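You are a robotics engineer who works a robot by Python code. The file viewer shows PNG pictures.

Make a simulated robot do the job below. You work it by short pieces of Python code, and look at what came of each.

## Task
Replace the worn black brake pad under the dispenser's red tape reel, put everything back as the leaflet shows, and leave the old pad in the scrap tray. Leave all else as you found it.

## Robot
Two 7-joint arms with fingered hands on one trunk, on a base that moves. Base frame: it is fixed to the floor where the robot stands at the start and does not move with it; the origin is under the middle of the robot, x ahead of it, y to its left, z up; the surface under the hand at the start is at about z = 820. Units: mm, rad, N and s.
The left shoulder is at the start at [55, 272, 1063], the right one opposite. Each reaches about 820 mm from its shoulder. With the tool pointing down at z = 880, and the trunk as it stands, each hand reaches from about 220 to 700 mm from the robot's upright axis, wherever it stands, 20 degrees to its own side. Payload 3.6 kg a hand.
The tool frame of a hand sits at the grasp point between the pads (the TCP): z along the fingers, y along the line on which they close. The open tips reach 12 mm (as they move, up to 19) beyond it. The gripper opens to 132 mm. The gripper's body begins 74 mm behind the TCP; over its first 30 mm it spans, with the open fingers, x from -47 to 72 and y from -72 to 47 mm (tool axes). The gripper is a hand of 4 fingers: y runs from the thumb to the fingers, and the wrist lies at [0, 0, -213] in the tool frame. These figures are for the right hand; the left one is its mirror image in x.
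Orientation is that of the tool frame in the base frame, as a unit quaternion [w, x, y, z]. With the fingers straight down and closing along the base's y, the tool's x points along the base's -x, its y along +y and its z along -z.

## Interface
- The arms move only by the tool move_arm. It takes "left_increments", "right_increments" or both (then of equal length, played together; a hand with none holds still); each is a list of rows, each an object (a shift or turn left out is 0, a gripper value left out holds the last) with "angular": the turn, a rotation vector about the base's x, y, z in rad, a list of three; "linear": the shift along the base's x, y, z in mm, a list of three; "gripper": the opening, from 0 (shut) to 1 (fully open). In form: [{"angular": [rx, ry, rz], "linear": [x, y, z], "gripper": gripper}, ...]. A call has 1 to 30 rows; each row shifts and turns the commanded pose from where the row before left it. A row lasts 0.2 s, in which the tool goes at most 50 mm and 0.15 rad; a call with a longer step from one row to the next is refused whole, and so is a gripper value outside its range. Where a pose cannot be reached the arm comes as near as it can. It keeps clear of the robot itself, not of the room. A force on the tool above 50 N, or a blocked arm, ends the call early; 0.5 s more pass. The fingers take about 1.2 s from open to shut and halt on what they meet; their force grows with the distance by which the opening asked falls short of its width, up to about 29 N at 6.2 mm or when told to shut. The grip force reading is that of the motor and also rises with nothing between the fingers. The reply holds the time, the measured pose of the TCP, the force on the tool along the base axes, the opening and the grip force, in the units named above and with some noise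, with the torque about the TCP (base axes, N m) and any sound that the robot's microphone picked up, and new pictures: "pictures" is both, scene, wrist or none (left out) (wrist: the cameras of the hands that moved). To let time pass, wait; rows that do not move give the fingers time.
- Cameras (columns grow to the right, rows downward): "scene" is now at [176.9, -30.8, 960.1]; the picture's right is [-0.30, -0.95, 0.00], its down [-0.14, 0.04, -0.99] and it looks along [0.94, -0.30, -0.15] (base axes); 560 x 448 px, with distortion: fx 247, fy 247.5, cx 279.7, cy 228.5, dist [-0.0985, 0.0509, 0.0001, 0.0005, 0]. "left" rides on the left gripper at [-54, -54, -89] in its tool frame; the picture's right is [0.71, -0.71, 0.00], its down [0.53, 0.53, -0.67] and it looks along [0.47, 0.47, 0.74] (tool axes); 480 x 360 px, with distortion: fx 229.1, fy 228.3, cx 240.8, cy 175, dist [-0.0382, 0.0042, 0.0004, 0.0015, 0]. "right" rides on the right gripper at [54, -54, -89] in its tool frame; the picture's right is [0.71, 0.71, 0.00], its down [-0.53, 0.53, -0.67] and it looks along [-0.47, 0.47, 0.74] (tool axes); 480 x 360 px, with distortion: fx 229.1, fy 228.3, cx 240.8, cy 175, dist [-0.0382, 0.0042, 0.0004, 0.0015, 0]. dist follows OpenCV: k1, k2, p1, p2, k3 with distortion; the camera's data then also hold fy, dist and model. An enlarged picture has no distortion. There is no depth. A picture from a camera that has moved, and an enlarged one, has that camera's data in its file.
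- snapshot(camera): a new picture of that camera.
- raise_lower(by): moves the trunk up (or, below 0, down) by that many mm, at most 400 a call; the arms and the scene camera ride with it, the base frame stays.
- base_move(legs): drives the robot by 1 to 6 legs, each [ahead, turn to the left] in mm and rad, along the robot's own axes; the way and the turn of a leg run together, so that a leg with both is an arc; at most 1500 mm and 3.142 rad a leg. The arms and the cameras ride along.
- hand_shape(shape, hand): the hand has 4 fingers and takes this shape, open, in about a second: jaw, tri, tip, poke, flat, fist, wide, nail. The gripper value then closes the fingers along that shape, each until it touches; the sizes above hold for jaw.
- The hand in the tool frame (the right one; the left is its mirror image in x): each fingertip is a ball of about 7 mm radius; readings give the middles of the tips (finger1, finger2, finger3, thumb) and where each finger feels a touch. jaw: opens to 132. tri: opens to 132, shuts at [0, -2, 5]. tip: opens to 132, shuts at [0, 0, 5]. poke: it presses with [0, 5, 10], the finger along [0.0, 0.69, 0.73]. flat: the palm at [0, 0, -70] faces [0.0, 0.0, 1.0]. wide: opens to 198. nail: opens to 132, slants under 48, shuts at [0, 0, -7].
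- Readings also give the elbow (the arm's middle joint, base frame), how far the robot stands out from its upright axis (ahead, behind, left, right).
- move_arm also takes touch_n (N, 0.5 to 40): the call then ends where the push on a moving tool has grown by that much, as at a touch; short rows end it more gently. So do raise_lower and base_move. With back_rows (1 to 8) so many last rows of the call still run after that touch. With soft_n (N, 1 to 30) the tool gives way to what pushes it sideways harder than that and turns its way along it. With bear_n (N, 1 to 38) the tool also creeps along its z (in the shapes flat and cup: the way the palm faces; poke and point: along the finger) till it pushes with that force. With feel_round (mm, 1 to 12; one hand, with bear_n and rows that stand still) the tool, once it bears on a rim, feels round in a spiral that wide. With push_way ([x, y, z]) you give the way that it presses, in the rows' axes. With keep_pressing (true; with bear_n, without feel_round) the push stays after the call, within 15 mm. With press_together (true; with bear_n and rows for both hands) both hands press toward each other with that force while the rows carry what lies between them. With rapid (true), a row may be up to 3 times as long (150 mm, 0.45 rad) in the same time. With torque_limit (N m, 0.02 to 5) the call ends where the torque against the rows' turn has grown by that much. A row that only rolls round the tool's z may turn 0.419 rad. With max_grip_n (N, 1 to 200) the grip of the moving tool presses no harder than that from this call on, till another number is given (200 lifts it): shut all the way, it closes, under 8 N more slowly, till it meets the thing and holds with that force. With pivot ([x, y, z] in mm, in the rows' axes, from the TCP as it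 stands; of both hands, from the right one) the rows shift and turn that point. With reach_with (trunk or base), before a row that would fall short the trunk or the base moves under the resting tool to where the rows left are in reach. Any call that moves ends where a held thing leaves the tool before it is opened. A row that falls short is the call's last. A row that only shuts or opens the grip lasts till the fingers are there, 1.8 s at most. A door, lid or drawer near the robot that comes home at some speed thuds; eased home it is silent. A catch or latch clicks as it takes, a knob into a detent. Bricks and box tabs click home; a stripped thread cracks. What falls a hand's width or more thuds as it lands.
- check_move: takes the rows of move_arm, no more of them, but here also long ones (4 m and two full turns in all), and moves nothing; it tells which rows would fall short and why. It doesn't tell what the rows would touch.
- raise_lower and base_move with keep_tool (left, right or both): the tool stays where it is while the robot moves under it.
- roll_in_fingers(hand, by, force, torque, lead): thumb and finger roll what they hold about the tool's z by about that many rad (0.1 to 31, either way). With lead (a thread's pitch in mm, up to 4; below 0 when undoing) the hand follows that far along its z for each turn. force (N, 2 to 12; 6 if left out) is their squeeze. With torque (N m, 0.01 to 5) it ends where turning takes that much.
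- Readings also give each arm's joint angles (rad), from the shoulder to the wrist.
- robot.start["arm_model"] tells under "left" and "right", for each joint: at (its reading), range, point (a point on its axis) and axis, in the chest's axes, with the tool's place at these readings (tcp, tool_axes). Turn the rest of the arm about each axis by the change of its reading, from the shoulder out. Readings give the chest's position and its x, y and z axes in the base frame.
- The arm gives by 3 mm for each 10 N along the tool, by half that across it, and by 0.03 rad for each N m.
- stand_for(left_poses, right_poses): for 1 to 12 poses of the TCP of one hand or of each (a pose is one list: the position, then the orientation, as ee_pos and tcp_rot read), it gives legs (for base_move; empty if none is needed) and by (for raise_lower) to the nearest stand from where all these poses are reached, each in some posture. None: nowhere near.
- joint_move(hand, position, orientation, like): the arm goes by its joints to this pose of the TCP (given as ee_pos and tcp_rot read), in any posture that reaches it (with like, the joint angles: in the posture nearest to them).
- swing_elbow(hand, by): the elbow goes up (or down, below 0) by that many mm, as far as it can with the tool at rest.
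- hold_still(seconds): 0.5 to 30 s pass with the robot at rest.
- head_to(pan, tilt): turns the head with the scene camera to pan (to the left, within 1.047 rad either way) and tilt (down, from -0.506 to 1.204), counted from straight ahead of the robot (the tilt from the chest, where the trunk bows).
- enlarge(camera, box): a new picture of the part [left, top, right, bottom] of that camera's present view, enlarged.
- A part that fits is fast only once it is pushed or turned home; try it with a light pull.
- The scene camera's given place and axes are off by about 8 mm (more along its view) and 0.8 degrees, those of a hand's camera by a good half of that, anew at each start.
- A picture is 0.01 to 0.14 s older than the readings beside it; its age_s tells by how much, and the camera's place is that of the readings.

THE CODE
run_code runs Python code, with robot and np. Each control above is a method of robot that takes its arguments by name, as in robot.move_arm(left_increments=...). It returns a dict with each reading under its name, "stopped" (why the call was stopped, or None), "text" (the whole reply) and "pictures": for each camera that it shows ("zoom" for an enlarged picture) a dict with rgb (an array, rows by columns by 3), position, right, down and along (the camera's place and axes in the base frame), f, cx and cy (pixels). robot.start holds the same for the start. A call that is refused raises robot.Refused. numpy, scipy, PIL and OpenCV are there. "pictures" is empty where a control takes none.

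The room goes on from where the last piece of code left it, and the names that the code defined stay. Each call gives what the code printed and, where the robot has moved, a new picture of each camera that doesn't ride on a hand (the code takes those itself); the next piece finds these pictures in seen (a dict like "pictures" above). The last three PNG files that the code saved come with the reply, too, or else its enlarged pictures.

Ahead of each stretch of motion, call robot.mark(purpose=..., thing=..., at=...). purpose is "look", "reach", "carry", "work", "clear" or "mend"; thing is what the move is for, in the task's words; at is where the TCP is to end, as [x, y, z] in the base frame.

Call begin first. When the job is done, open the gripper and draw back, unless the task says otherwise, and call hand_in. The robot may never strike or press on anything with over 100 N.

Request:
begin()

```text
The code runs in /workdir/runs/start0.
clock: 0.0
left_ee_pos: [349.5, -65.4, 1180.3]
left_tcp_rot: [0.0, -0.001, 1.0, 0.0]
left_force: [0.2, 0.0, 0.3]
left_torque: [0.03, 0.03, -0.02]
left_finger_gap: 131.7
left_grip_force: 0.1
left_shape: jaw
left_fingertips: [[-73.4, 0.0, 4.3], [0.1, 73.2, 4.9], [73.2, -0.6, 5.0], [-0.4, -73.0, 4.8]]
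left_joint angles: [2.424, 0.337, -1.197, 0.981, -0.93, 1.953, -0.204]
left_elbow: [270.1, 183.4, 1273.0]
right_ee_pos: [302.2, -377.8, 1096.9]
right_tcp_rot: [0.0, -0.001, 1.0, 0.0]
right_force: [0.5, 0.0, 1.0]
right_torque: [-0.02, 0.0, -0.01]
right_finger_gap: 131.8
right_grip_force: 0.1
right_shape: jaw
right_fingertips: [[71.5, -0.4, 5.1], [0.7, 72.2, 5.4], [-72.1, 0.1, 5.0], [0.4, -72.9, 4.9]]
right_joint angles: [1.913, 1.758, -1.052, 2.03, -0.897, 2.011, 2.454]
right_elbow: [119.9, -561.5, 1173.8]
trunk travel left (down, up): [-308.0, 367.0]
robot x, y, heading: [1.0, -0.4, -0.001]
stands out: [429.0, 250.0, 344.0, 630.0]
chest position: [19.7, -0.2, 1031.3]
chest axes: [[0.9959, 0.0001, -0.09], [-0.0001, 1.0, 0.0001], [0.09, -0.0001, 0.9959]]
head pan, tilt: [-0.304, 0.147]
at 0 s; pictures: scene
```

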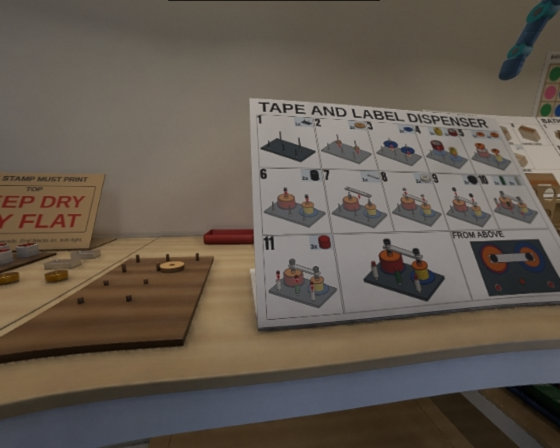

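```python
import numpy as np, cv2, json
from PIL import Image
print(robot.start.keys())
print(robot.start['text'] if 'text' in robot.start else '')
def save(p,name):
    Image.fromarray(p['rgb']).save(name)
r=robot.enlarge(camera='scene',box=[250,95,410,235]); save(r['pictures']['zoom'],'a.png')
print(r['pictures']['zoom']['rgb'].shape, r['pictures']['zoom'].keys())
r=robot.enlarge(camera='scene',box=[390,95,550,235]); save(r['pictures']['zoom'],'b.png')
r=robot.enlarge(camera='scene',box=[250,220,460,330]); save(r['pictures']['zoom'],'c.png')
```

```text
dict_keys(['stopped', 'text', 'clock', 'left_ee_pos', 'left_tcp_rot', 'left_force', 'left_torque', 'left_finger_gap', 'left_grip_force', 'left_shape', 'left_fingertips', 'left_joint angles', 'left_elbow', 'right_ee_pos', 'right_tcp_rot', 'right_force', 'right_torque', 'right_finger_gap', 'right_grip_force', 'right_shape', 'right_fingertips', 'right_joint angles', 'right_elbow', 'trunk travel left (down, up)', 'robot x, y, heading', 'stands out', 'chest position', 'chest axes', 'head pan, tilt', 'pictures', 'arm_model'])
clock: 0.0
left_ee_pos: [349.5, -65.4, 1180.3]
left_tcp_rot: [0.0, -0.001, 1.0, 0.0]
left_force: [0.2, 0.0, 0.3]
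left_torque: [0.03, 0.03, -0.02]
left_finger_gap: 131.7
left_grip_force: 0.1
left_shape: jaw
left_fingertips: [[-73.4, 0.0, 4.3], [0.1, 73.2, 4.9], [73.2, -0.6, 5.0], [-0.4, -73.0, 4.8]]
left_joint angles: [2.424, 0.337, -1.197, 0.981, -0.93, 1.953, -0.204]
left_elbow: [270.1, 183.4, 1273.0]
right_ee_pos: [302.2, -377.8, 1096.9]
right_tcp_rot: [0.0, -0.001, 1.0, 0.0]
right_force: [0.5, 0.0, 1.0]
right_torque: [-0.02, 0.0, -0.01]
right_finger_gap: 131.8
right_grip_force: 0.1
right_shape: jaw
right_fingertips: [[71.5, -0.4, 5.1], [0.7, 72.2, 5.4], [-72.1, 0.1, 5.0], [0.4, -72.9, 4.9]]
right_joint angles: [1.913, 1.758, -1.052, 2.03, -0.897, 2.011, 2.454]
right_elbow: [119.9, -561.5, 1173.8]
trunk travel left (down, up): [-308.0, 367.0]
robot x, y, heading: [1.0, -0.4, -0.001]
stands out: [429.0, 250.0, 344.0, 630.0]
chest position: [19.7, -0.2, 1031.3]
chest axes: [[0.9959, 0.0001, -0.09], [-0.0001, 1.0, 0.0001], [0.09, -0.0001, 0.9959]]
head pan, tilt: [-0.304, 0.147]
(445, 560, 3) dict_keys(['position', 'right', 'down', 'along', 'f', 'cx', 'cy', 'age_s', 'rgb'])
at 0 s; pictures: a.png, b.png, c.png
```

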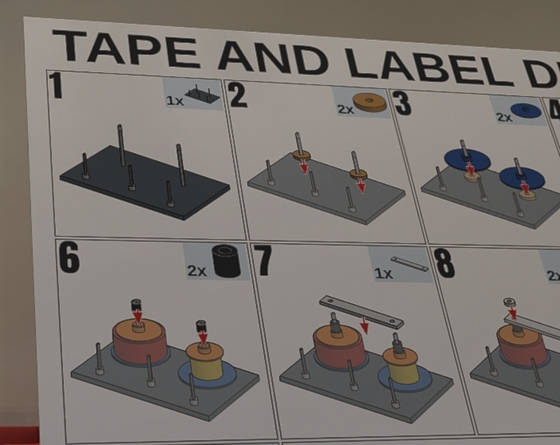

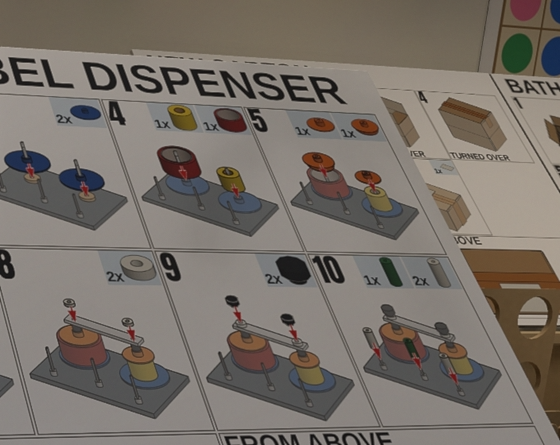

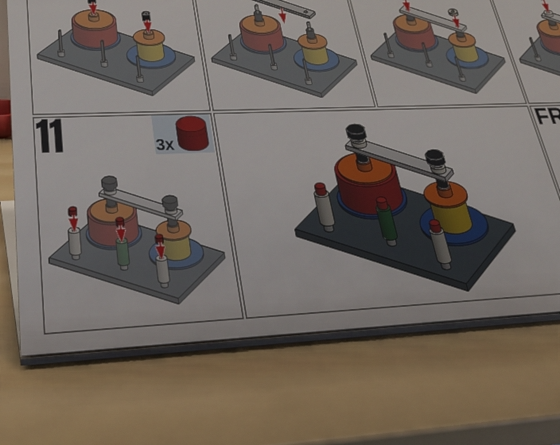

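```python
def zoom(box,name=None,cam='scene'):
    r=robot.enlarge(camera=cam,box=box); p=r['pictures']['zoom']
    if name: save(p,name)
    return p
ps=[zoom(b)['rgb'] for b in ([315,115,375,167],[365,120,425,172],[412,122,472,174],[458,124,518,176])]
im=np.vstack([np.hstack(ps[:2]),np.hstack(ps[2:])]); Image.fromarray(im).save('a.png')
ps=[zoom(b)['rgb'] for b in ([260,167,330,227],[322,167,392,227],[380,167,450,227],[432,167,502,227])]
im=np.vstack([np.hstack([cv2.resize(p,(560,450)) for p in ps[:2]]),np.hstack([cv2.resize(p,(560,450)) for p in ps[2:]])]); Image.fromarray(im).save('b.png')
ps=[zoom(b)['rgb'] for b in ([350,232,450,312],[455,228,560,312],[0,170,130,290],[100,230,260,340])]
im=np.vstack([np.hstack([cv2.resize(p,(560,450)) for p in ps[:2]]),np.hstack([cv2.resize(p,(560,450)) for p in ps[2:]])]); Image.fromarray(im).save('c.png')
```

```text
at 0 s; pictures: a.png, b.png, c.png
```

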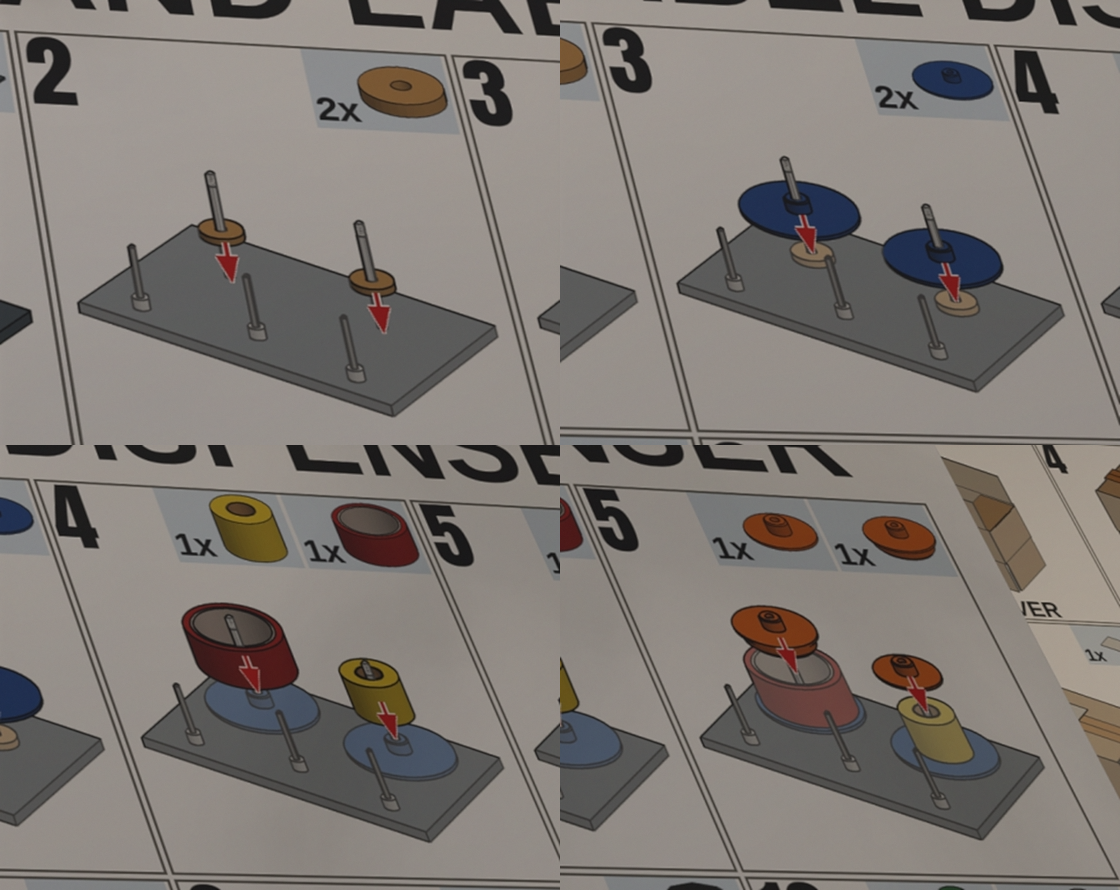

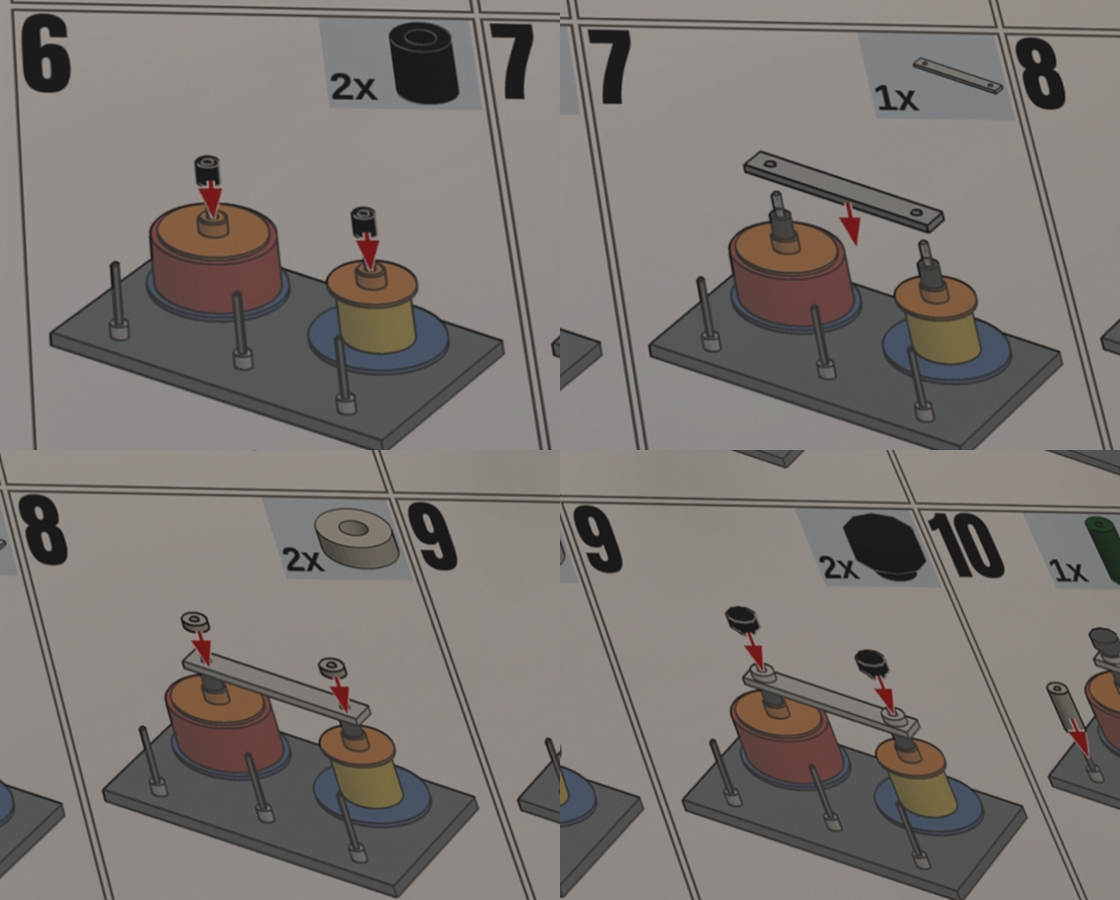

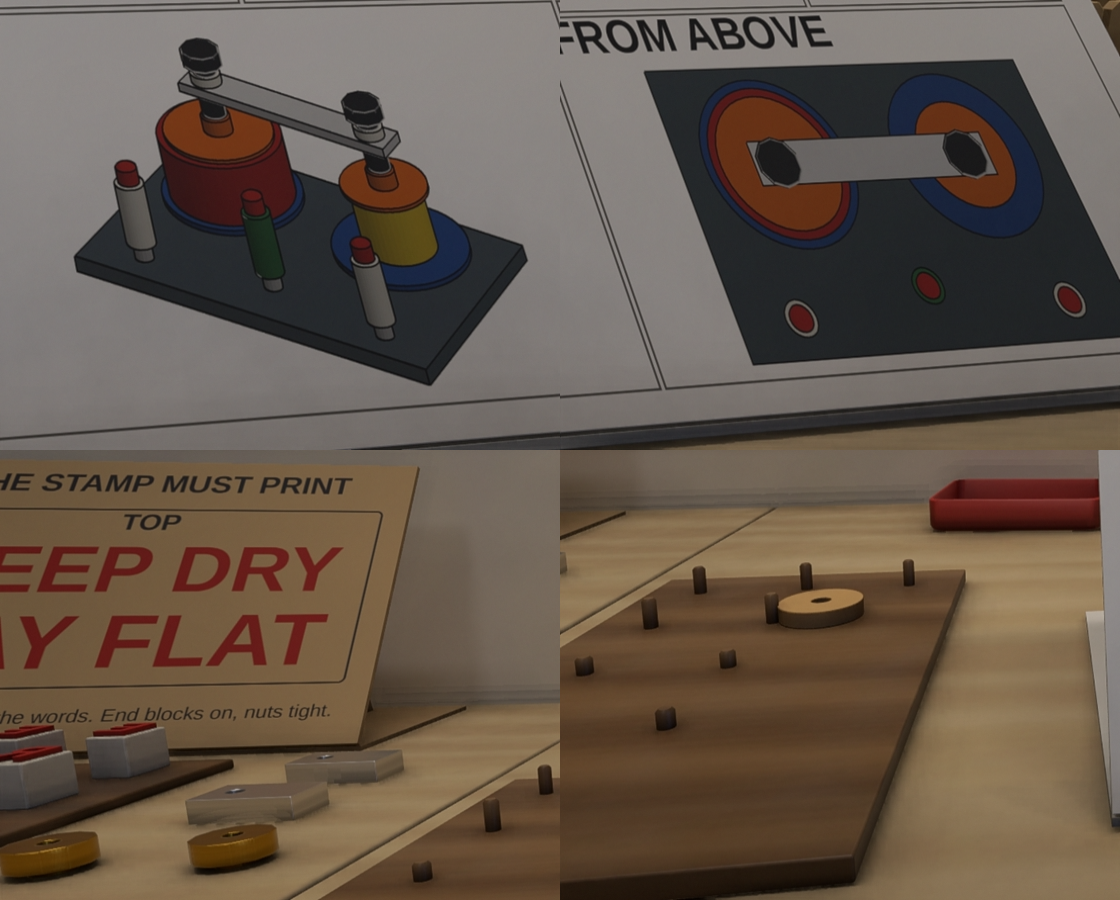

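```python
L=robot.snapshot(camera='left')['pictures']['left']; R=robot.snapshot(camera='right')['pictures']['right']
Image.fromarray(cv2.resize(L['rgb'],None,fx=2,fy=2,interpolation=cv2.INTER_CUBIC)).save('a.png')
Image.fromarray(cv2.resize(R['rgb'],None,fx=2,fy=2,interpolation=cv2.INTER_CUBIC)).save('b.png')
for p in (L,R): print({k:v for k,v in p.items() if k!='rgb'})
print(json.dumps(robot.start['arm_model'],default=lambda o:o.tolist()))
print({k:v for k,v in robot.start['pictures']['scene'].items() if k!='rgb'})
```

```text
{'position': array([ 402.3, -118.3, 1270.1]), 'right': array([-0.7072, -0.707 ,  0.0017]), 'down': array([-0.525 ,  0.5268,  0.6686]), 'along': array([-0.4735,  0.4719, -0.7437]), 'f': 229.1, 'cx': 240.8, 'cy': 175.0, 'fy': 228.3, 'dist': array([-0.0382,  0.0042,  0.0004,  0.0015,  0.    ]), 'model': 'radial', 'age_s': 0.025}
{'position': array([ 248.8, -431.8, 1185.4]), 'right': array([-0.7082,  0.706 , -0.0032]), 'down': array([0.5247, 0.5293, 0.6667]), 'along': array([ 0.4724,  0.4704, -0.7453]), 'f': 229.1, 'cx': 240.8, 'cy': 175.0, 'fy': 228.3, 'dist': array([-0.0382,  0.0042,  0.0004,  0.0015,  0.    ]), 'model': 'radial', 'age_s': 0.045}
{"left": {"at": [2.42461, 0.33598, -1.1966, 0.98122, -0.92939, 1.95285, -0.2042], "range": [[-1.15192, 2.96706], [-0.40143, 2.56563], [-2.56563, 2.56563], [0.03491, 2.51327], [-2.86234, 2.86234], [-2.00713, 2.00713], [-3.00197, 3.00197]], "point": [[19.1, 214.6, 1.4], [32.3, 272.3, 35.1], [93.7, 254.6, 103.5], [229.6, 185.3, 262.5], [263.8, 112.7, 316.4], [294.0, -65.2, 392.5], [299.0, -65.2, 337.7]], "axis": [[0.0002, -0.9554, -0.2955], [-0.7543, -0.1941, 0.6272], [-0.6561, 0.1882, -0.7308], [0.7108, -0.1711, -0.6822], [-0.1541, 0.9085, -0.3885], [0.9752, 0.2032, 0.0881], [-0.0901, 0.0003, 0.9959]], "slides":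 [false, false, false, false, false, false, false], "tcp": [313.2, -65.2, 180.4], "tool_axes": [[-0.9959, -0.0003, -0.0901], [-0.0003, 1.0, -0.0003], [0.0901, -0.0003, -0.9959]]}, "right": {"at": [1.91253, 1.75667, -1.05278, 2.02947, -0.89675, 2.01132, 2.45393], "range": [[-1.15192, 2.96706], [-0.40143, 2.56563], [-2.56563, 2.56563], [0.03491, 2.51327], [-2.86234, 2.86234], [-2.00713, 2.00713], [-3.00197, 3.00197]], "point": [[19.1, -214.5, 1.5], [38.0, -274.6, 27.1], [48.0, -362.4, 58.0], [90.3, -558.0, 150.3], [150.5, -513.8, 211.8], [254.8, -376.7, 304.9], [259.8, -376.8, 250.1]], "axis": [[-0.0002, -0.9553, 0.2956], [0.3358, -0.2785, -0.8998], [0.107, -0.9378, 0.3302], [-0.7552, 0.1394, 0.6405], [0.5325, 0.7002, 0.4755], [-0.77, 0.634, -0.0714], [0.0908, -0.0018, -0.9959]], "slides": [false, false, false, false, false, false, false], "tcp": [274.1, -377.1, 92.9], "tool_axes": [[-0.9959, -0.0009, -0.0908], [-0.0007, 1.0, -0.0019], [0.0908, -0.0018, -0.9959]]}}
{'position': array([176.9, -30.8, 960.1]), 'right': array([-2.988e-01, -9.543e-01,  2.000e-04]), 'down': array([-0.1399,  0.0436, -0.9892]), 'along': array([ 0.944 , -0.2956, -0.1465]), 'f': 247.0, 'cx': 279.7, 'cy': 228.5, 'fy': 247.5, 'dist': array([-0.0985,  0.0509,  0.0001,  0.0005,  0.    ]), 'model': 'radial', 'age_s': 0.029}
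at 0 s; pictures: a.png, b.png
```

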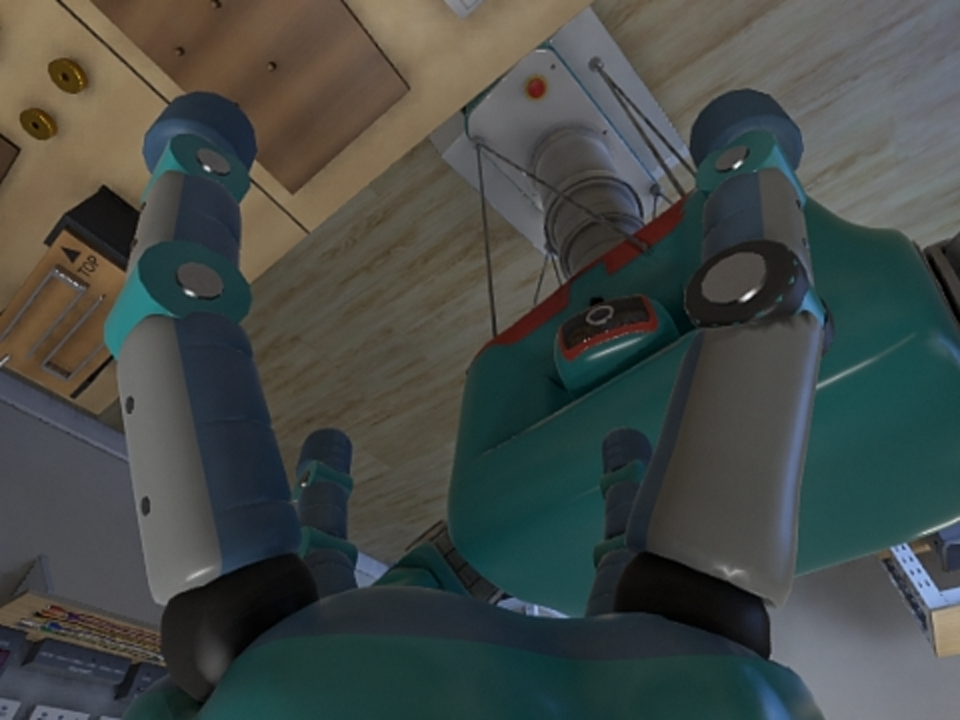

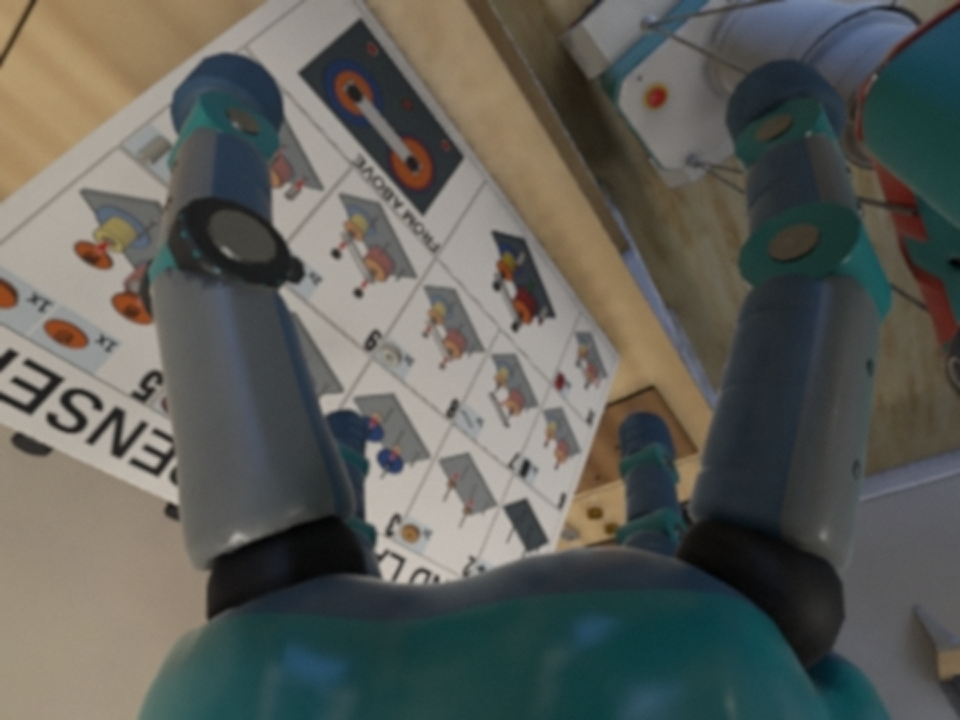

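```python
from scipy.spatial.transform import Rotation as Rot
def Kof(p):
    return np.array([[p['f'],0,p['cx']],[0,p.get('fy',p['f']),p['cy']],[0,0,1.]])
def Dof(p):
    return np.array(p['dist'],float) if 'dist' in p and p['dist'] is not None else np.zeros(5)
def Rof(p): return np.array([p['right'],p['down'],p['along']]).T
def ray(p,u,v):
    x=cv2.undistortPointsIter(np.array([[[u,v]]],float),Kof(p),Dof(p),None,None,(cv2.TERM_CRITERIA_COUNT|cv2.TERM_CRITERIA_EPS,50,1e-9))[0,0]
    d=Rof(p)@np.array([x[0],x[1],1.]); return np.array(p['position'],float),d/np.linalg.norm(d)
def onz(p,u,v,z):
    o,d=ray(p,u,v); return o+d*(z-o[2])/d[2]
def proj(p,X):
    X=np.atleast_2d(np.array(X,float)); c=(X-p['position'])@Rof(p)
    return cv2.projectPoints(c,np.zeros(3),np.zeros(3),Kof(p),Dof(p))[0][:,0]
def tri(obs):
    A=np.zeros((3,3));b=np.zeros(3);rs=[]
    for p,u,v in obs:
        o,d=ray(p,u,v); M=np.eye(3)-np.outer(d,d); A+=M;b+=M@o; rs.append((o,M))
    X=np.linalg.solve(A,b); return X,[round(float(np.linalg.norm(M@(X-o))),2) for o,M in rs]
np.set_printoptions(precision=2,suppress=True,linewidth=160)
S0=robot.start['pictures']['scene']; L0,R0=L,R
print('leaflet BL',tri([(S0,258,328),(R0,620/2,357/2)]))
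print('board FR',tri([(S0,183,340),(L0,409/2,88/2)]))
for n,(u,v) in dict(leafBL=(258,328),boardFR=(183,346),boardBR=(213,259),pad=(171,268),tray=(205,244),edge=(280,372),edge2=(20,402),wall=(150,237)).items(): print(n,onz(S0,u,v,820))
print('top', ray(S0,250,98))
```

```text
leaflet BL (array([386.67, -81.04, 824.22]), [9.57, 9.57])
board FR (array([381.74,  -9.69, 835.51]), [1.51, 1.51])
leafBL [409.39 -79.8  820.  ]
boardFR [397.9   -5.99 820.  ]
boardBR [700.89 -46.49 820.  ]
pad [657.46  33.06 820.  ]
tray [864.64 -31.77 820.  ]
edge [340.46 -82.25 820.  ]
edge2 [367.57  94.12 820.  ]
wall [1026.4   139.08  820.  ]
top (array([176.9, -30.8, 960.1]), array([ 0.92, -0.18,  0.34]))
at 0 s; pictures: none, as the robot has not moved
```

```python
robot.mark(purpose='look',thing='dispenser',at=[349.5,-65.4,1510])
r=robot.raise_lower(by=330); print(r['text'])
r=robot.head_to(pan=-0.25,tilt=0.75); print(r['text'])
S1=r['pictures']['scene']
Image.fromarray(cv2.resize(S1['rgb'],None,fx=2,fy=2,interpolation=cv2.INTER_CUBIC)).save('a.png')
```

```text
clock: 4.4
left_ee_pos: [349.2, -65.3, 1510.0]
left_tcp_rot: [-0.001, -0.001, 1.0, 0.0]
left_force: [-0.4, -0.2, 0.1]
left_torque: [-0.01, -0.01, 0.01]
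left_finger_gap: 131.7
left_grip_force: 0.1
left_shape: jaw
left_fingertips: [[-73.4, 0.0, 4.3], [0.1, 73.2, 4.9], [73.2, -0.6, 5.0], [-0.4, -73.0, 4.8]]
left_joint angles: [2.295, 0.265, -1.101, 0.878, -1.044, 2.014, -0.257]
left_elbow: [258.5, 173.6, 1586.2]
right_ee_pos: [301.3, -377.4, 1425.8]
right_tcp_rot: [-0.001, -0.001, 1.0, 0.0]
right_force: [-0.2, -1.3, 0.2]
right_torque: [0.01, 0.0, 0.0]
right_finger_gap: 131.8
right_grip_force: 0.0
right_shape: jaw
right_fingertips: [[71.5, -0.4, 5.1], [0.7, 72.2, 5.4], [-72.1, 0.1, 5.0], [0.4, -72.9, 4.9]]
right_joint angles: [1.754, 1.677, -1.0, 1.972, -0.941, 2.016, 2.44]
right_elbow: [120.5, -554.3, 1502.3]
trunk travel left (down, up): [-638.0, 37.0]
robot x, y, heading: [1.0, -0.4, -0.001]
stands out: [430.0, 250.0, 347.0, 625.0]
chest position: [1.8, 0.1, 1358.6]
chest axes: [[1.0, 0.0001, -0.0012], [-0.0001, 1.0, 0.0001], [0.0012, -0.0001, 1.0]]
head pan, tilt: [-0.304, 0.147]
clock: 5.8
left_ee_pos: [349.2, -66.1, 1509.3]
left_tcp_rot: [-0.001, -0.001, 1.0, 0.0]
left_force: [0.2, -0.2, 0.5]
left_torque: [-0.01, -0.04, 0.01]
left_finger_gap: 131.7
left_grip_force: 0.0
left_shape: jaw
left_fingertips: [[-73.4, 0.0, 4.3], [0.1, 73.2, 4.9], [73.2, -0.6, 5.0], [-0.4, -73.0, 4.8]]
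left_joint angles: [2.297, 0.265, -1.101, 0.876, -1.044, 2.014, -0.258]
left_elbow: [259.8, 174.2, 1586.7]
right_ee_pos: [301.3, -376.4, 1426.4]
right_tcp_rot: [0.0, -0.001, 1.0, 0.0]
right_force: [-0.1, -0.5, -0.1]
right_torque: [0.0, 0.04, 0.02]
right_finger_gap: 131.8
right_grip_force: 0.1
right_shape: jaw
right_fingertips: [[71.5, -0.4, 5.1], [0.7, 72.2, 5.4], [-72.1, 0.1, 5.0], [0.4, -72.9, 4.9]]
right_joint angles: [1.756, 1.676, -0.998, 1.97, -0.939, 2.018, 2.44]
right_elbow: [120.5, -554.3, 1502.3]
trunk travel left (down, up): [-638.0, 37.0]
robot x, y, heading: [1.0, -0.4, -0.001]
stands out: [430.0, 250.0, 347.0, 625.0]
chest position: [1.7, 0.1, 1358.7]
chest axes: [[1.0, 0.0001, -0.0011], [-0.0001, 1.0, 0.0001], [0.0011, -0.0001, 1.0]]
head pan, tilt: [-0.25, 0.749]
at 6 s; pictures: scene, a.png
```

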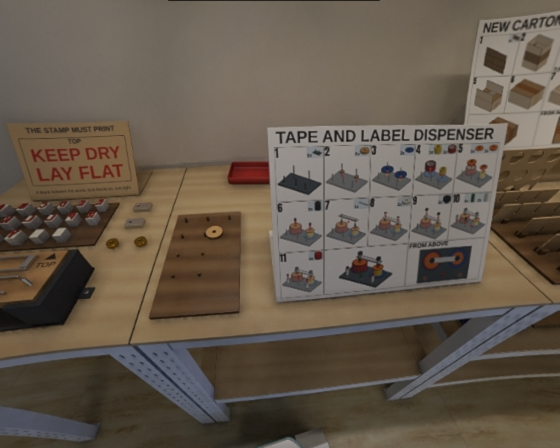

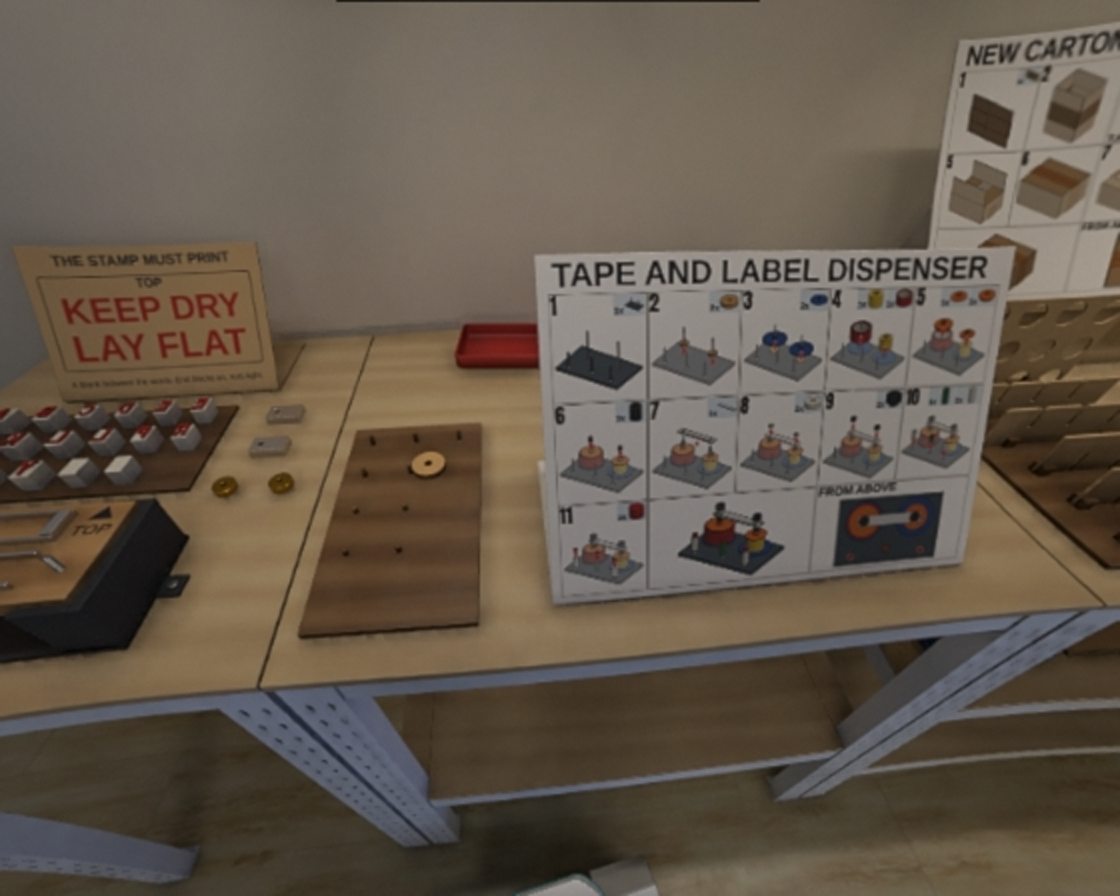

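```python
print({k:v for k,v in S1.items() if k!='rgb'})
print('leaf BL',tri([(S0,258,328),(S1,553/2,603/2)]))
print('leaf TL',tri([(S0,250,98),(S1,535/2,255/2)]))
print('leaf TR',tri([(S0,496,117),(S1,1014/2,247/2)]))
print('board FR',tri([(S0,183,340),(S1,478/2,623/2)]))
print('board BR',tri([(S0,214,256),(S1,482/2,423/2)]))
print('pad',tri([(S0,171.5,264.5),(S1,428/2,462/2)]))
print('tray',tri([(S0,204,236),(S1,456/2,357/2)]))
for n,(u,v) in dict(leafBR=(962,565),edgeL=(262,688),edgeR=(1103,607),wall=(372,337),bFL=(300,636),bBL=(356,430)).items(): print(n,onz(S1,u/2,v/2,820))
L=robot.snapshot(camera='left')['pictures']['left']; R=robot.snapshot(camera='right')['pictures']['right']
L1,R1=L,R
Image.fromarray(cv2.resize(L['rgb'],None,fx=2,fy=2,interpolation=cv2.INTER_CUBIC)).save('a.png')
Image.fromarray(cv2.resize(R['rgb'],None,fx=2,fy=2,interpolation=cv2.INTER_CUBIC)).save('b.png')
```

```text
{'position': array([ 163.6,  -22.4, 1233.3]), 'right': array([-0.25, -0.97,  0.  ]), 'down': array([-0.66,  0.17, -0.73]), 'along': array([ 0.71, -0.18, -0.68]), 'f': 247.0, 'cx': 279.7, 'cy': 228.5, 'fy': 247.5, 'dist': array([-0.1 ,  0.05,  0.  ,  0.  ,  0.  ]), 'model': 'radial', 'age_s': 0.043}
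leaf BL (array([396.04, -76.37, 828.11]), [0.6, 0.6])
leaf TL (array([ 535.53,  -98.59, 1092.04]), [0.51, 0.51])
leaf TR (array([ 472.68, -506.77, 1088.61]), [1.65, 1.65])
board FR (array([392.03,  -6.53, 829.61]), [0.56, 0.56])
board BR (array([663.23, -47.77, 835.99]), [0.22, 0.22])
pad (array([599.09,  23.51, 842.96]), [0.59, 0.59])
tray (array([804.25, -30.26, 852.64]), [0.08, 0.08])
leafBR [ 332.7  -494.52  820.  ]
edgeL [379.83 180.79 820.  ]
edgeR [ 262.81 -582.2   820.  ]
wall [962.85 102.92 820.  ]
bFL [421.74 154.34 820.  ]
bBL [711.4  116.27 820.  ]
at 6 s; pictures: a.png, b.png
```

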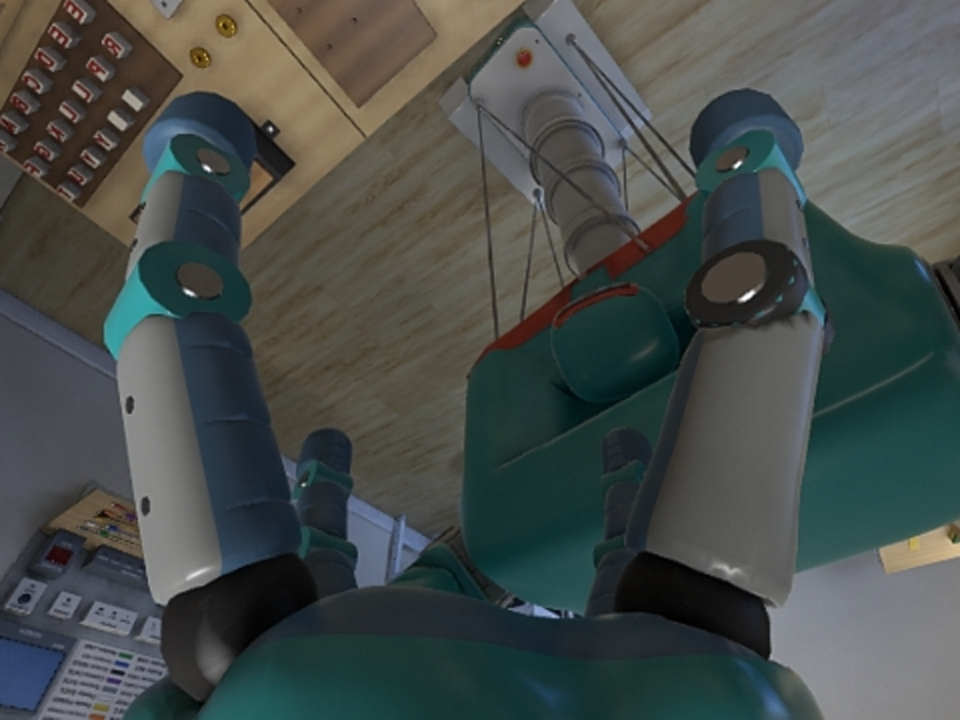

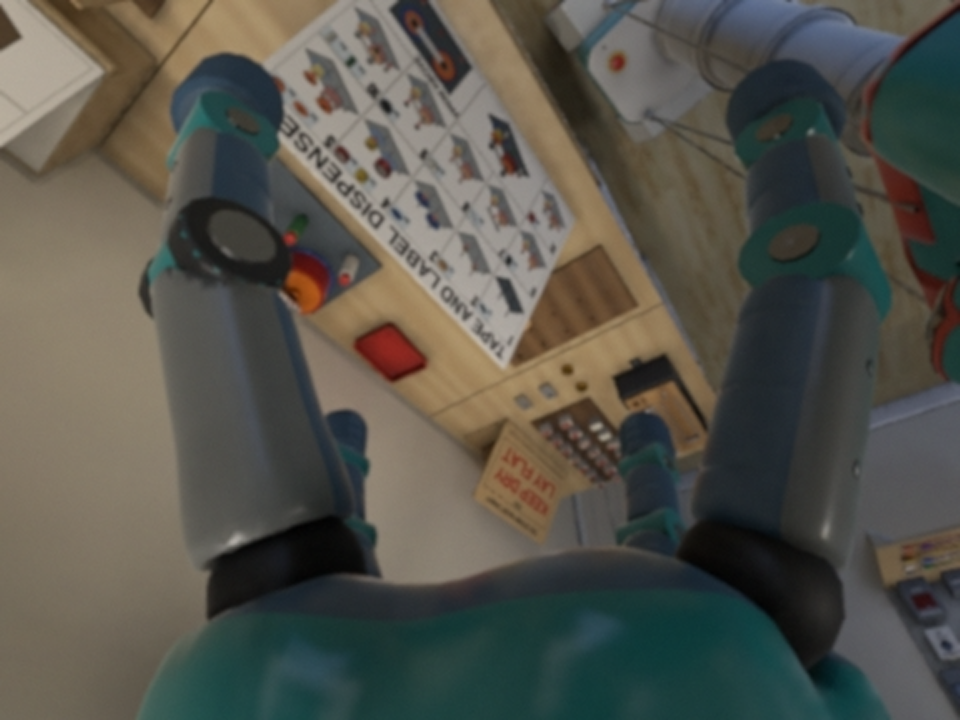

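```python
z=zoom([110,70,230,200],'a.png',cam='right')
print('orange',onz(R1,305/2,290/2,900), 'base corner',onz(R1,382/2,266/2,832),onz(R1,312/2,318/2,832))
for u,v in [(356,347),(387,322),(427,358),(394,381)]: print('tray',onz(R1,u/2,v/2,850))
print('knobs',onz(R0,32/2,445/2,980),onz(R0,172/2,512/2,980))
print('leaf TL',proj(R1,[535.5,-98.6,1092])*2, proj(R1,[396,-76,828])*2)
print('wall',onz(R1,430/2,415/2,820),onz(R1,100/2,152/2,820))
zoom([240,380,380,448],'b.png')
zoom([140,200,280,330],'c.png')
```

```text
orange [ 747.83 -336.74  900.  ] base corner [ 664.12 -257.7   832.  ] [ 850.25 -283.17  832.  ]
tray [ 836.18 -187.76  850.  ]
tray [ 743.5  -182.83  850.  ]
tray [760.3  -71.06 850.  ]
tray [858.88 -76.96 850.  ]
knobs [ 699.07 -479.12  980.  ] [ 721.79 -360.72  980.  ]
leaf TL [[505.16 383.21]] [[570.78 232.8 ]]
wall [917.24  68.67 820.  ] [ 812.12 -681.71  820.  ]
at 6 s; pictures: a.png, b.png, c.png
```

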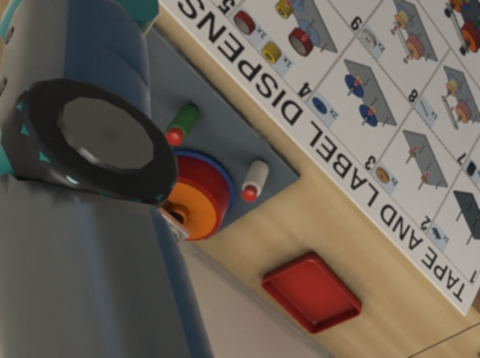

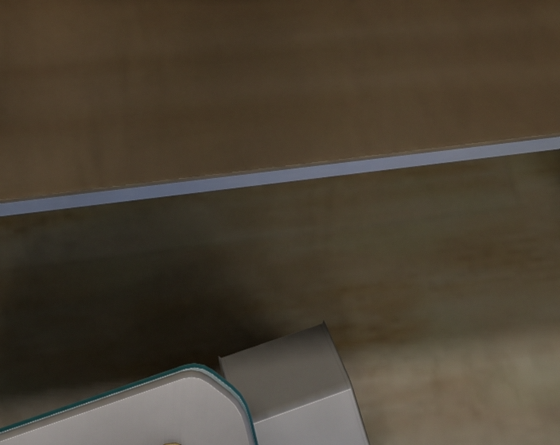

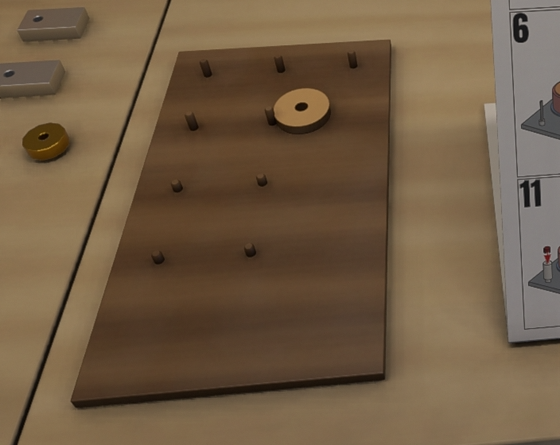

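```python
ZL1=zoom([210,0,340,140],'a.png',cam='left')
ZR1=zoom([260,0,440,110],'b.png',cam='right')
ZS1=zoom([90,290,560,448],'c.png')
print(ZL1['rgb'].shape,ZR1['rgb'].shape,ZS1['rgb'].shape)
print('estop',tri([(L0,536/2,87/2),(L1,524/2,58/2),(R0,656/2,96/2),(R1,617/2,62/2)]))
```

```text
(358, 480, 3) (358, 480, 3) (445, 560, 3)
estop (array([162.05, -41.96, 192.16]), [1.1, 2.38, 2.16, 3.7])
at 6 s; pictures: a.png, b.png, c.png
```

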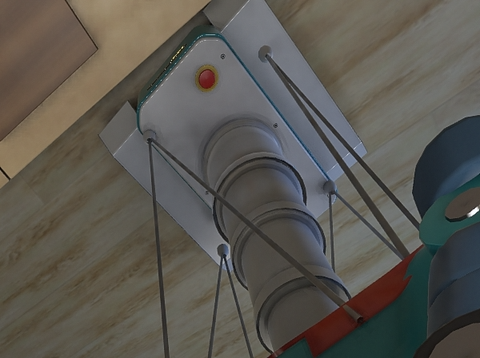

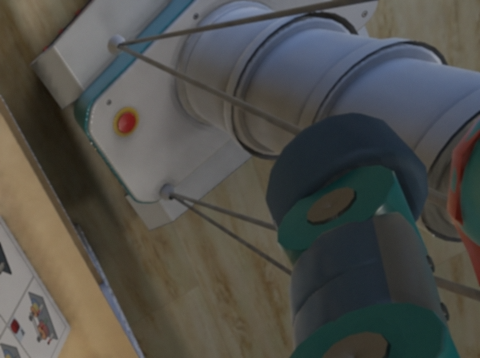

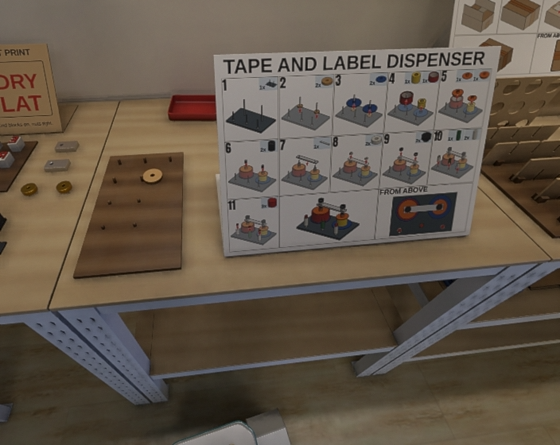

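```python
TH=np.radians(-8.7); U=np.array([np.cos(TH),np.sin(TH),0]); V=np.array([-np.sin(TH),np.cos(TH),0])
def uv(X): X=np.array(X,float); return np.array([X@U,X@V,X[2]])
def xy(u,v,z): return U*u+V*v+np.array([0,0,z])
print('FL track top',tri([(ZL1,99,137),(ZR1,150,229)]))
print('FR track',tri([(ZR1,33,66),(S1,323/4+240,323*68/445*0+ 380+323*68/445)]))
for z in (60,120,180):
    print(z,'L1: FL',onz(ZL1,99,137,z),'FL2',onz(ZL1,128,101,z),'BR',onz(ZL1,366,150,z),'FR',onz(ZL1,240,-5,z),'front',onz(ZL1,190,33,z),onz(ZL1,138,108,z),' R1: FR',onz(ZR1,33,66,z))
print('leg L foot',uv(onz(S1,430/2,846/2,0)),uv(onz(S1,458/2,840/2,0)),uv(onz(S1,405/2,846/2,0)),'leg R',uv(onz(S1,778/2,798/2,0)),uv(onz(S1,803/2,797/2,0)))
for z in (100,150,200,250): print('shelf',z,uv(onz(S1,432/2,803/2,z)),uv(onz(S1,835/2,753/2,z)))
print('edge',uv(onz(S1,131,344,820)),uv(onz(S1,551.5,303.5,820)),uv(onz(S1,330,329,820)))
print('head',robot.start['stands out'])
```

```text
FL track top (array([230.25, 246.93,  -0.37]), [0.3, 0.3])
FR track (array([ 243.18, -213.39,   56.37]), [16.09, 16.09])
60 L1: FL [236.5  233.21  60.  ] FL2 [238.88 126.81  60.  ] BR [-253.48 -215.83   60.  ] FR [ 204.83 -185.36   60.  ] front [231.63 -65.35  60.  ] [212.09 120.5   60.  ]  R1: FR [ 227.89 -218.78   60.  ]
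120 L1: FL [242.99 219.44 120.  ] FL2 [245.28 117.2  120.  ] BR [-227.85 -212.06  120.  ] FR [ 212.55 -182.79  120.  ] front [238.31 -67.47 120.  ] [219.53 111.14 120.  ]  R1: FR [ 228.73 -227.49  120.  ]
180 L1: FL [249.48 205.67 180.  ] FL2 [251.67 107.58 180.  ] BR [-202.23 -208.3   180.  ] FR [ 220.28 -180.21  180.  ] front [244.99 -69.58 180.  ] [226.97 101.77 180.  ]  R1: FR [ 229.57 -236.21  180.  ]
leg L foot [354.48 249.01   0.  ] [359.38 192.54   0.  ] [359.04 299.88   0.  ] leg R [ 363.25 -491.4     0.  ] [ 358.99 -546.24    0.  ]
shelf 100 [408.18 230.86 100.  ] [ 410.78 -604.89  100.  ]
shelf 150 [397.46 220.79 150.  ] [ 399.94 -578.09  150.  ]
shelf 200 [386.74 210.72 200.  ] [ 389.1  -551.29  200.  ]
shelf 250 [376.01 200.65 250.  ] [ 378.26 -524.49  250.  ]
edge [348.12 236.16 820.  ] [ 347.85 -535.75  820.  ] [ 344.63 -102.68  820.  ]
head [429.0, 250.0, 344.0, 630.0]
at 6 s; pictures: none, as the robot has not moved
```

```python
ZR1b=z
ZS2=zoom([100,330,250,440],'a.png'); ZS3=zoom([370,290,560,420],'b.png')
for zz in (880,900,920): print('hub',zz,uv(onz(ZR1b,178,215,zz)))
for zz in (940,960,980,1000): print('knobs',zz,uv(onz(R0,32/2,445/2,zz)),uv(onz(R0,172/2,512/2,zz)))
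print('corner',uv(onz(ZR1b,300,176,832)),uv(onz(ZR1b,222,230,832)))
for u,v in [(262,282),(311,252),(362,302),(315,333)]: print('tray',uv(onz(ZR1b,u,v,845)))
AM=robot.start['arm_model']
def fk(q,side='right'):
    m=AM[side]; P=np.array(m['point'],float); A=np.array(m['axis'],float)
    Rm=np.eye(3); t=np.zeros(3); pts=[]
    for i in range(7):
        pts.append(Rm@P[i]+t)
        Ri=Rot.from_rotvec(A[i]/np.linalg.norm(A[i])*(q[i]-m['at'][i])).as_matrix()
        t=t+Rm@(P[i]-Ri@P[i]); Rm=Rm@Ri
    return Rm@np.array(m['tcp'])+t, Rm@np.array(m['tool_axes']).T, np.array(pts)
r=robot.hold_still(seconds=0.5) if False else r
C=np.array(r['chest axes']).T; c=np.array(r['chest position'])
p,Rt,pts=fk(r['right_joint angles']); print(C@p+c, r['right_ee_pos'], C@pts[3]+c, r['right_elbow']); print(C@Rt)
```

```text
Traceback (most recent call last):
  File "code10", line 4, in <module>
    for zz in (880,900,920): print('hub',zz,uv(onz(ZR1b,178,215,zz)))
                                               ~~~^^^^^^^^^^^^^^^^^
  File "code4", line 12, in onz
    o,d=ray(p,u,v); return o+d*(z-o[2])/d[2]
        ~~~^^^^^^^
  File "code4", line 9, in ray
    x=cv2.undistortPointsIter(np.array([[[u,v]]],float),Kof(p),Dof(p),None,None,(cv2.TERM_CRITERIA_COUNT|cv2.TERM_CRITERIA_EPS,50,1e-9))[0,0]
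                                                        ~~~^^^
  File "code4", line 4, in Kof
    return np.array([[p['f'],0,p['cx']],[0,p.get('fy',p['f']),p['cy']],[0,0,1.]])
                      ~^^^^^
TypeError: 'int' object is not subscriptable
at 6 s; pictures: a.png, b.png
```

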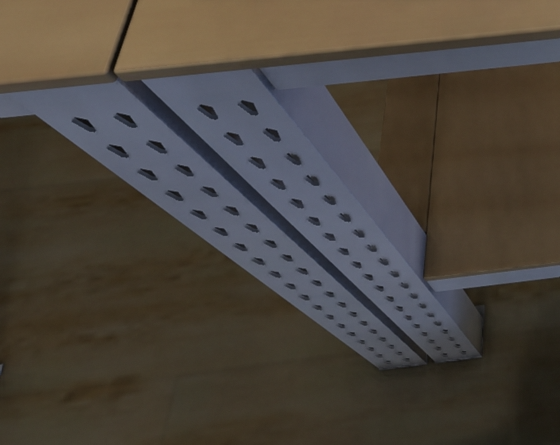

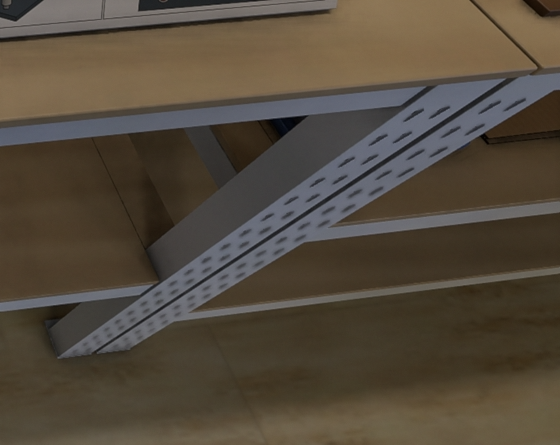

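```python
ZR1b=zoom([110,70,230,200],cam='right')
for zz in (880,900,920): print('hub',zz,uv(onz(ZR1b,178,215,zz)))
for zz in (940,960,980,1000): print('knobs',zz,uv(onz(R0,32/2,445/2,zz)),uv(onz(R0,172/2,512/2,zz)))
print('corner',uv(onz(ZR1b,300,176,832)),uv(onz(ZR1b,222,230,832)))
for u,v in [(262,282),(311,252),(362,302),(315,333)]: print('tray',uv(onz(ZR1b,u,v,845)))
for zz in (250,280,310,340): print('shelf',zz,uv(onz(ZS2,426,280,zz)),uv(onz(ZS2,434,292,zz)),uv(onz(ZS3,158,283,zz)),uv(onz(ZS3,143,296,zz)))
print('feet',uv(onz(ZS2,481,357,0)),uv(onz(ZS3,58,357,0)))
AM=robot.start['arm_model']
def fk(q,side='right'):
    m=AM[side]; P=np.array(m['point'],float); A=np.array(m['axis'],float)
    Rm=np.eye(3); t=np.zeros(3); pts=[]
    for i in range(7):
        pts.append(Rm@P[i]+t)
        Ri=Rot.from_rotvec(A[i]/np.linalg.norm(A[i])*(q[i]-m['at'][i])).as_matrix()
        t=t+Rm@(P[i]-Ri@P[i]); Rm=Rm@Ri
    return Rm@np.array(m['tcp'])+t, Rm@np.array(m['tool_axes']).T, np.array(pts)
print(r.keys())
```

```text
hub 880 [ 831.05 -220.5   880.  ]
hub 900 [ 814.68 -225.76  900.  ]
hub 920 [ 798.3  -231.02  920.  ]
knobs 940 [ 851.57 -363.71  940.  ] [ 857.01 -219.77  940.  ]
knobs 960 [ 807.53 -365.79  960.  ] [ 812.53 -233.58  960.  ]
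knobs 980 [ 763.5  -367.86  980.  ] [ 768.05 -247.39  980.  ]
knobs 1000 [ 719.46 -369.94 1000.  ] [ 723.57 -261.2  1000.  ]
corner [ 695.44 -154.58  832.  ] [ 841.93 -156.33  832.  ]
tray [857.08 -64.54 845.  ]
tray [761.53 -62.84 845.  ]
tray [766.31  50.56 845.  ]
tray [868.47  57.44 845.  ]
shelf 250 [380.54 206.5  250.  ] [370.52 198.2  250.  ] [ 382.13 -540.67  250.  ] [ 370.53 -514.81  250.  ]
shelf 280 [373.97 200.28 280.  ] [364.25 192.24 280.  ] [ 375.51 -524.1   280.  ] [ 364.26 -499.02  280.  ]
shelf 310 [367.4  194.06 310.  ] [357.98 186.27 310.  ] [ 368.89 -507.52  310.  ] [ 358.   -483.23  310.  ]
shelf 340 [360.82 187.84 340.  ] [351.72 180.3  340.  ] [ 362.27 -490.95  340.  ] [ 351.73 -467.45  340.  ]
feet [357.69 190.36   0.  ] [ 360.96 -482.66    0.  ]
dict_keys(['stopped', 'text', 'clock', 'left_ee_pos', 'left_tcp_rot', 'left_force', 'left_torque', 'left_finger_gap', 'left_grip_force', 'left_shape', 'left_fingertips', 'left_joint angles', 'left_elbow', 'right_ee_pos', 'right_tcp_rot', 'right_force', 'right_torque', 'right_finger_gap', 'right_grip_force', 'right_shape', 'right_fingertips', 'right_joint angles', 'right_elbow', 'trunk travel left (down, up)', 'robot x, y, heading', 'stands out', 'chest position', 'chest axes', 'head pan, tilt', 'pictures'])
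at 6 s; pictures: 032_zoom.png
```

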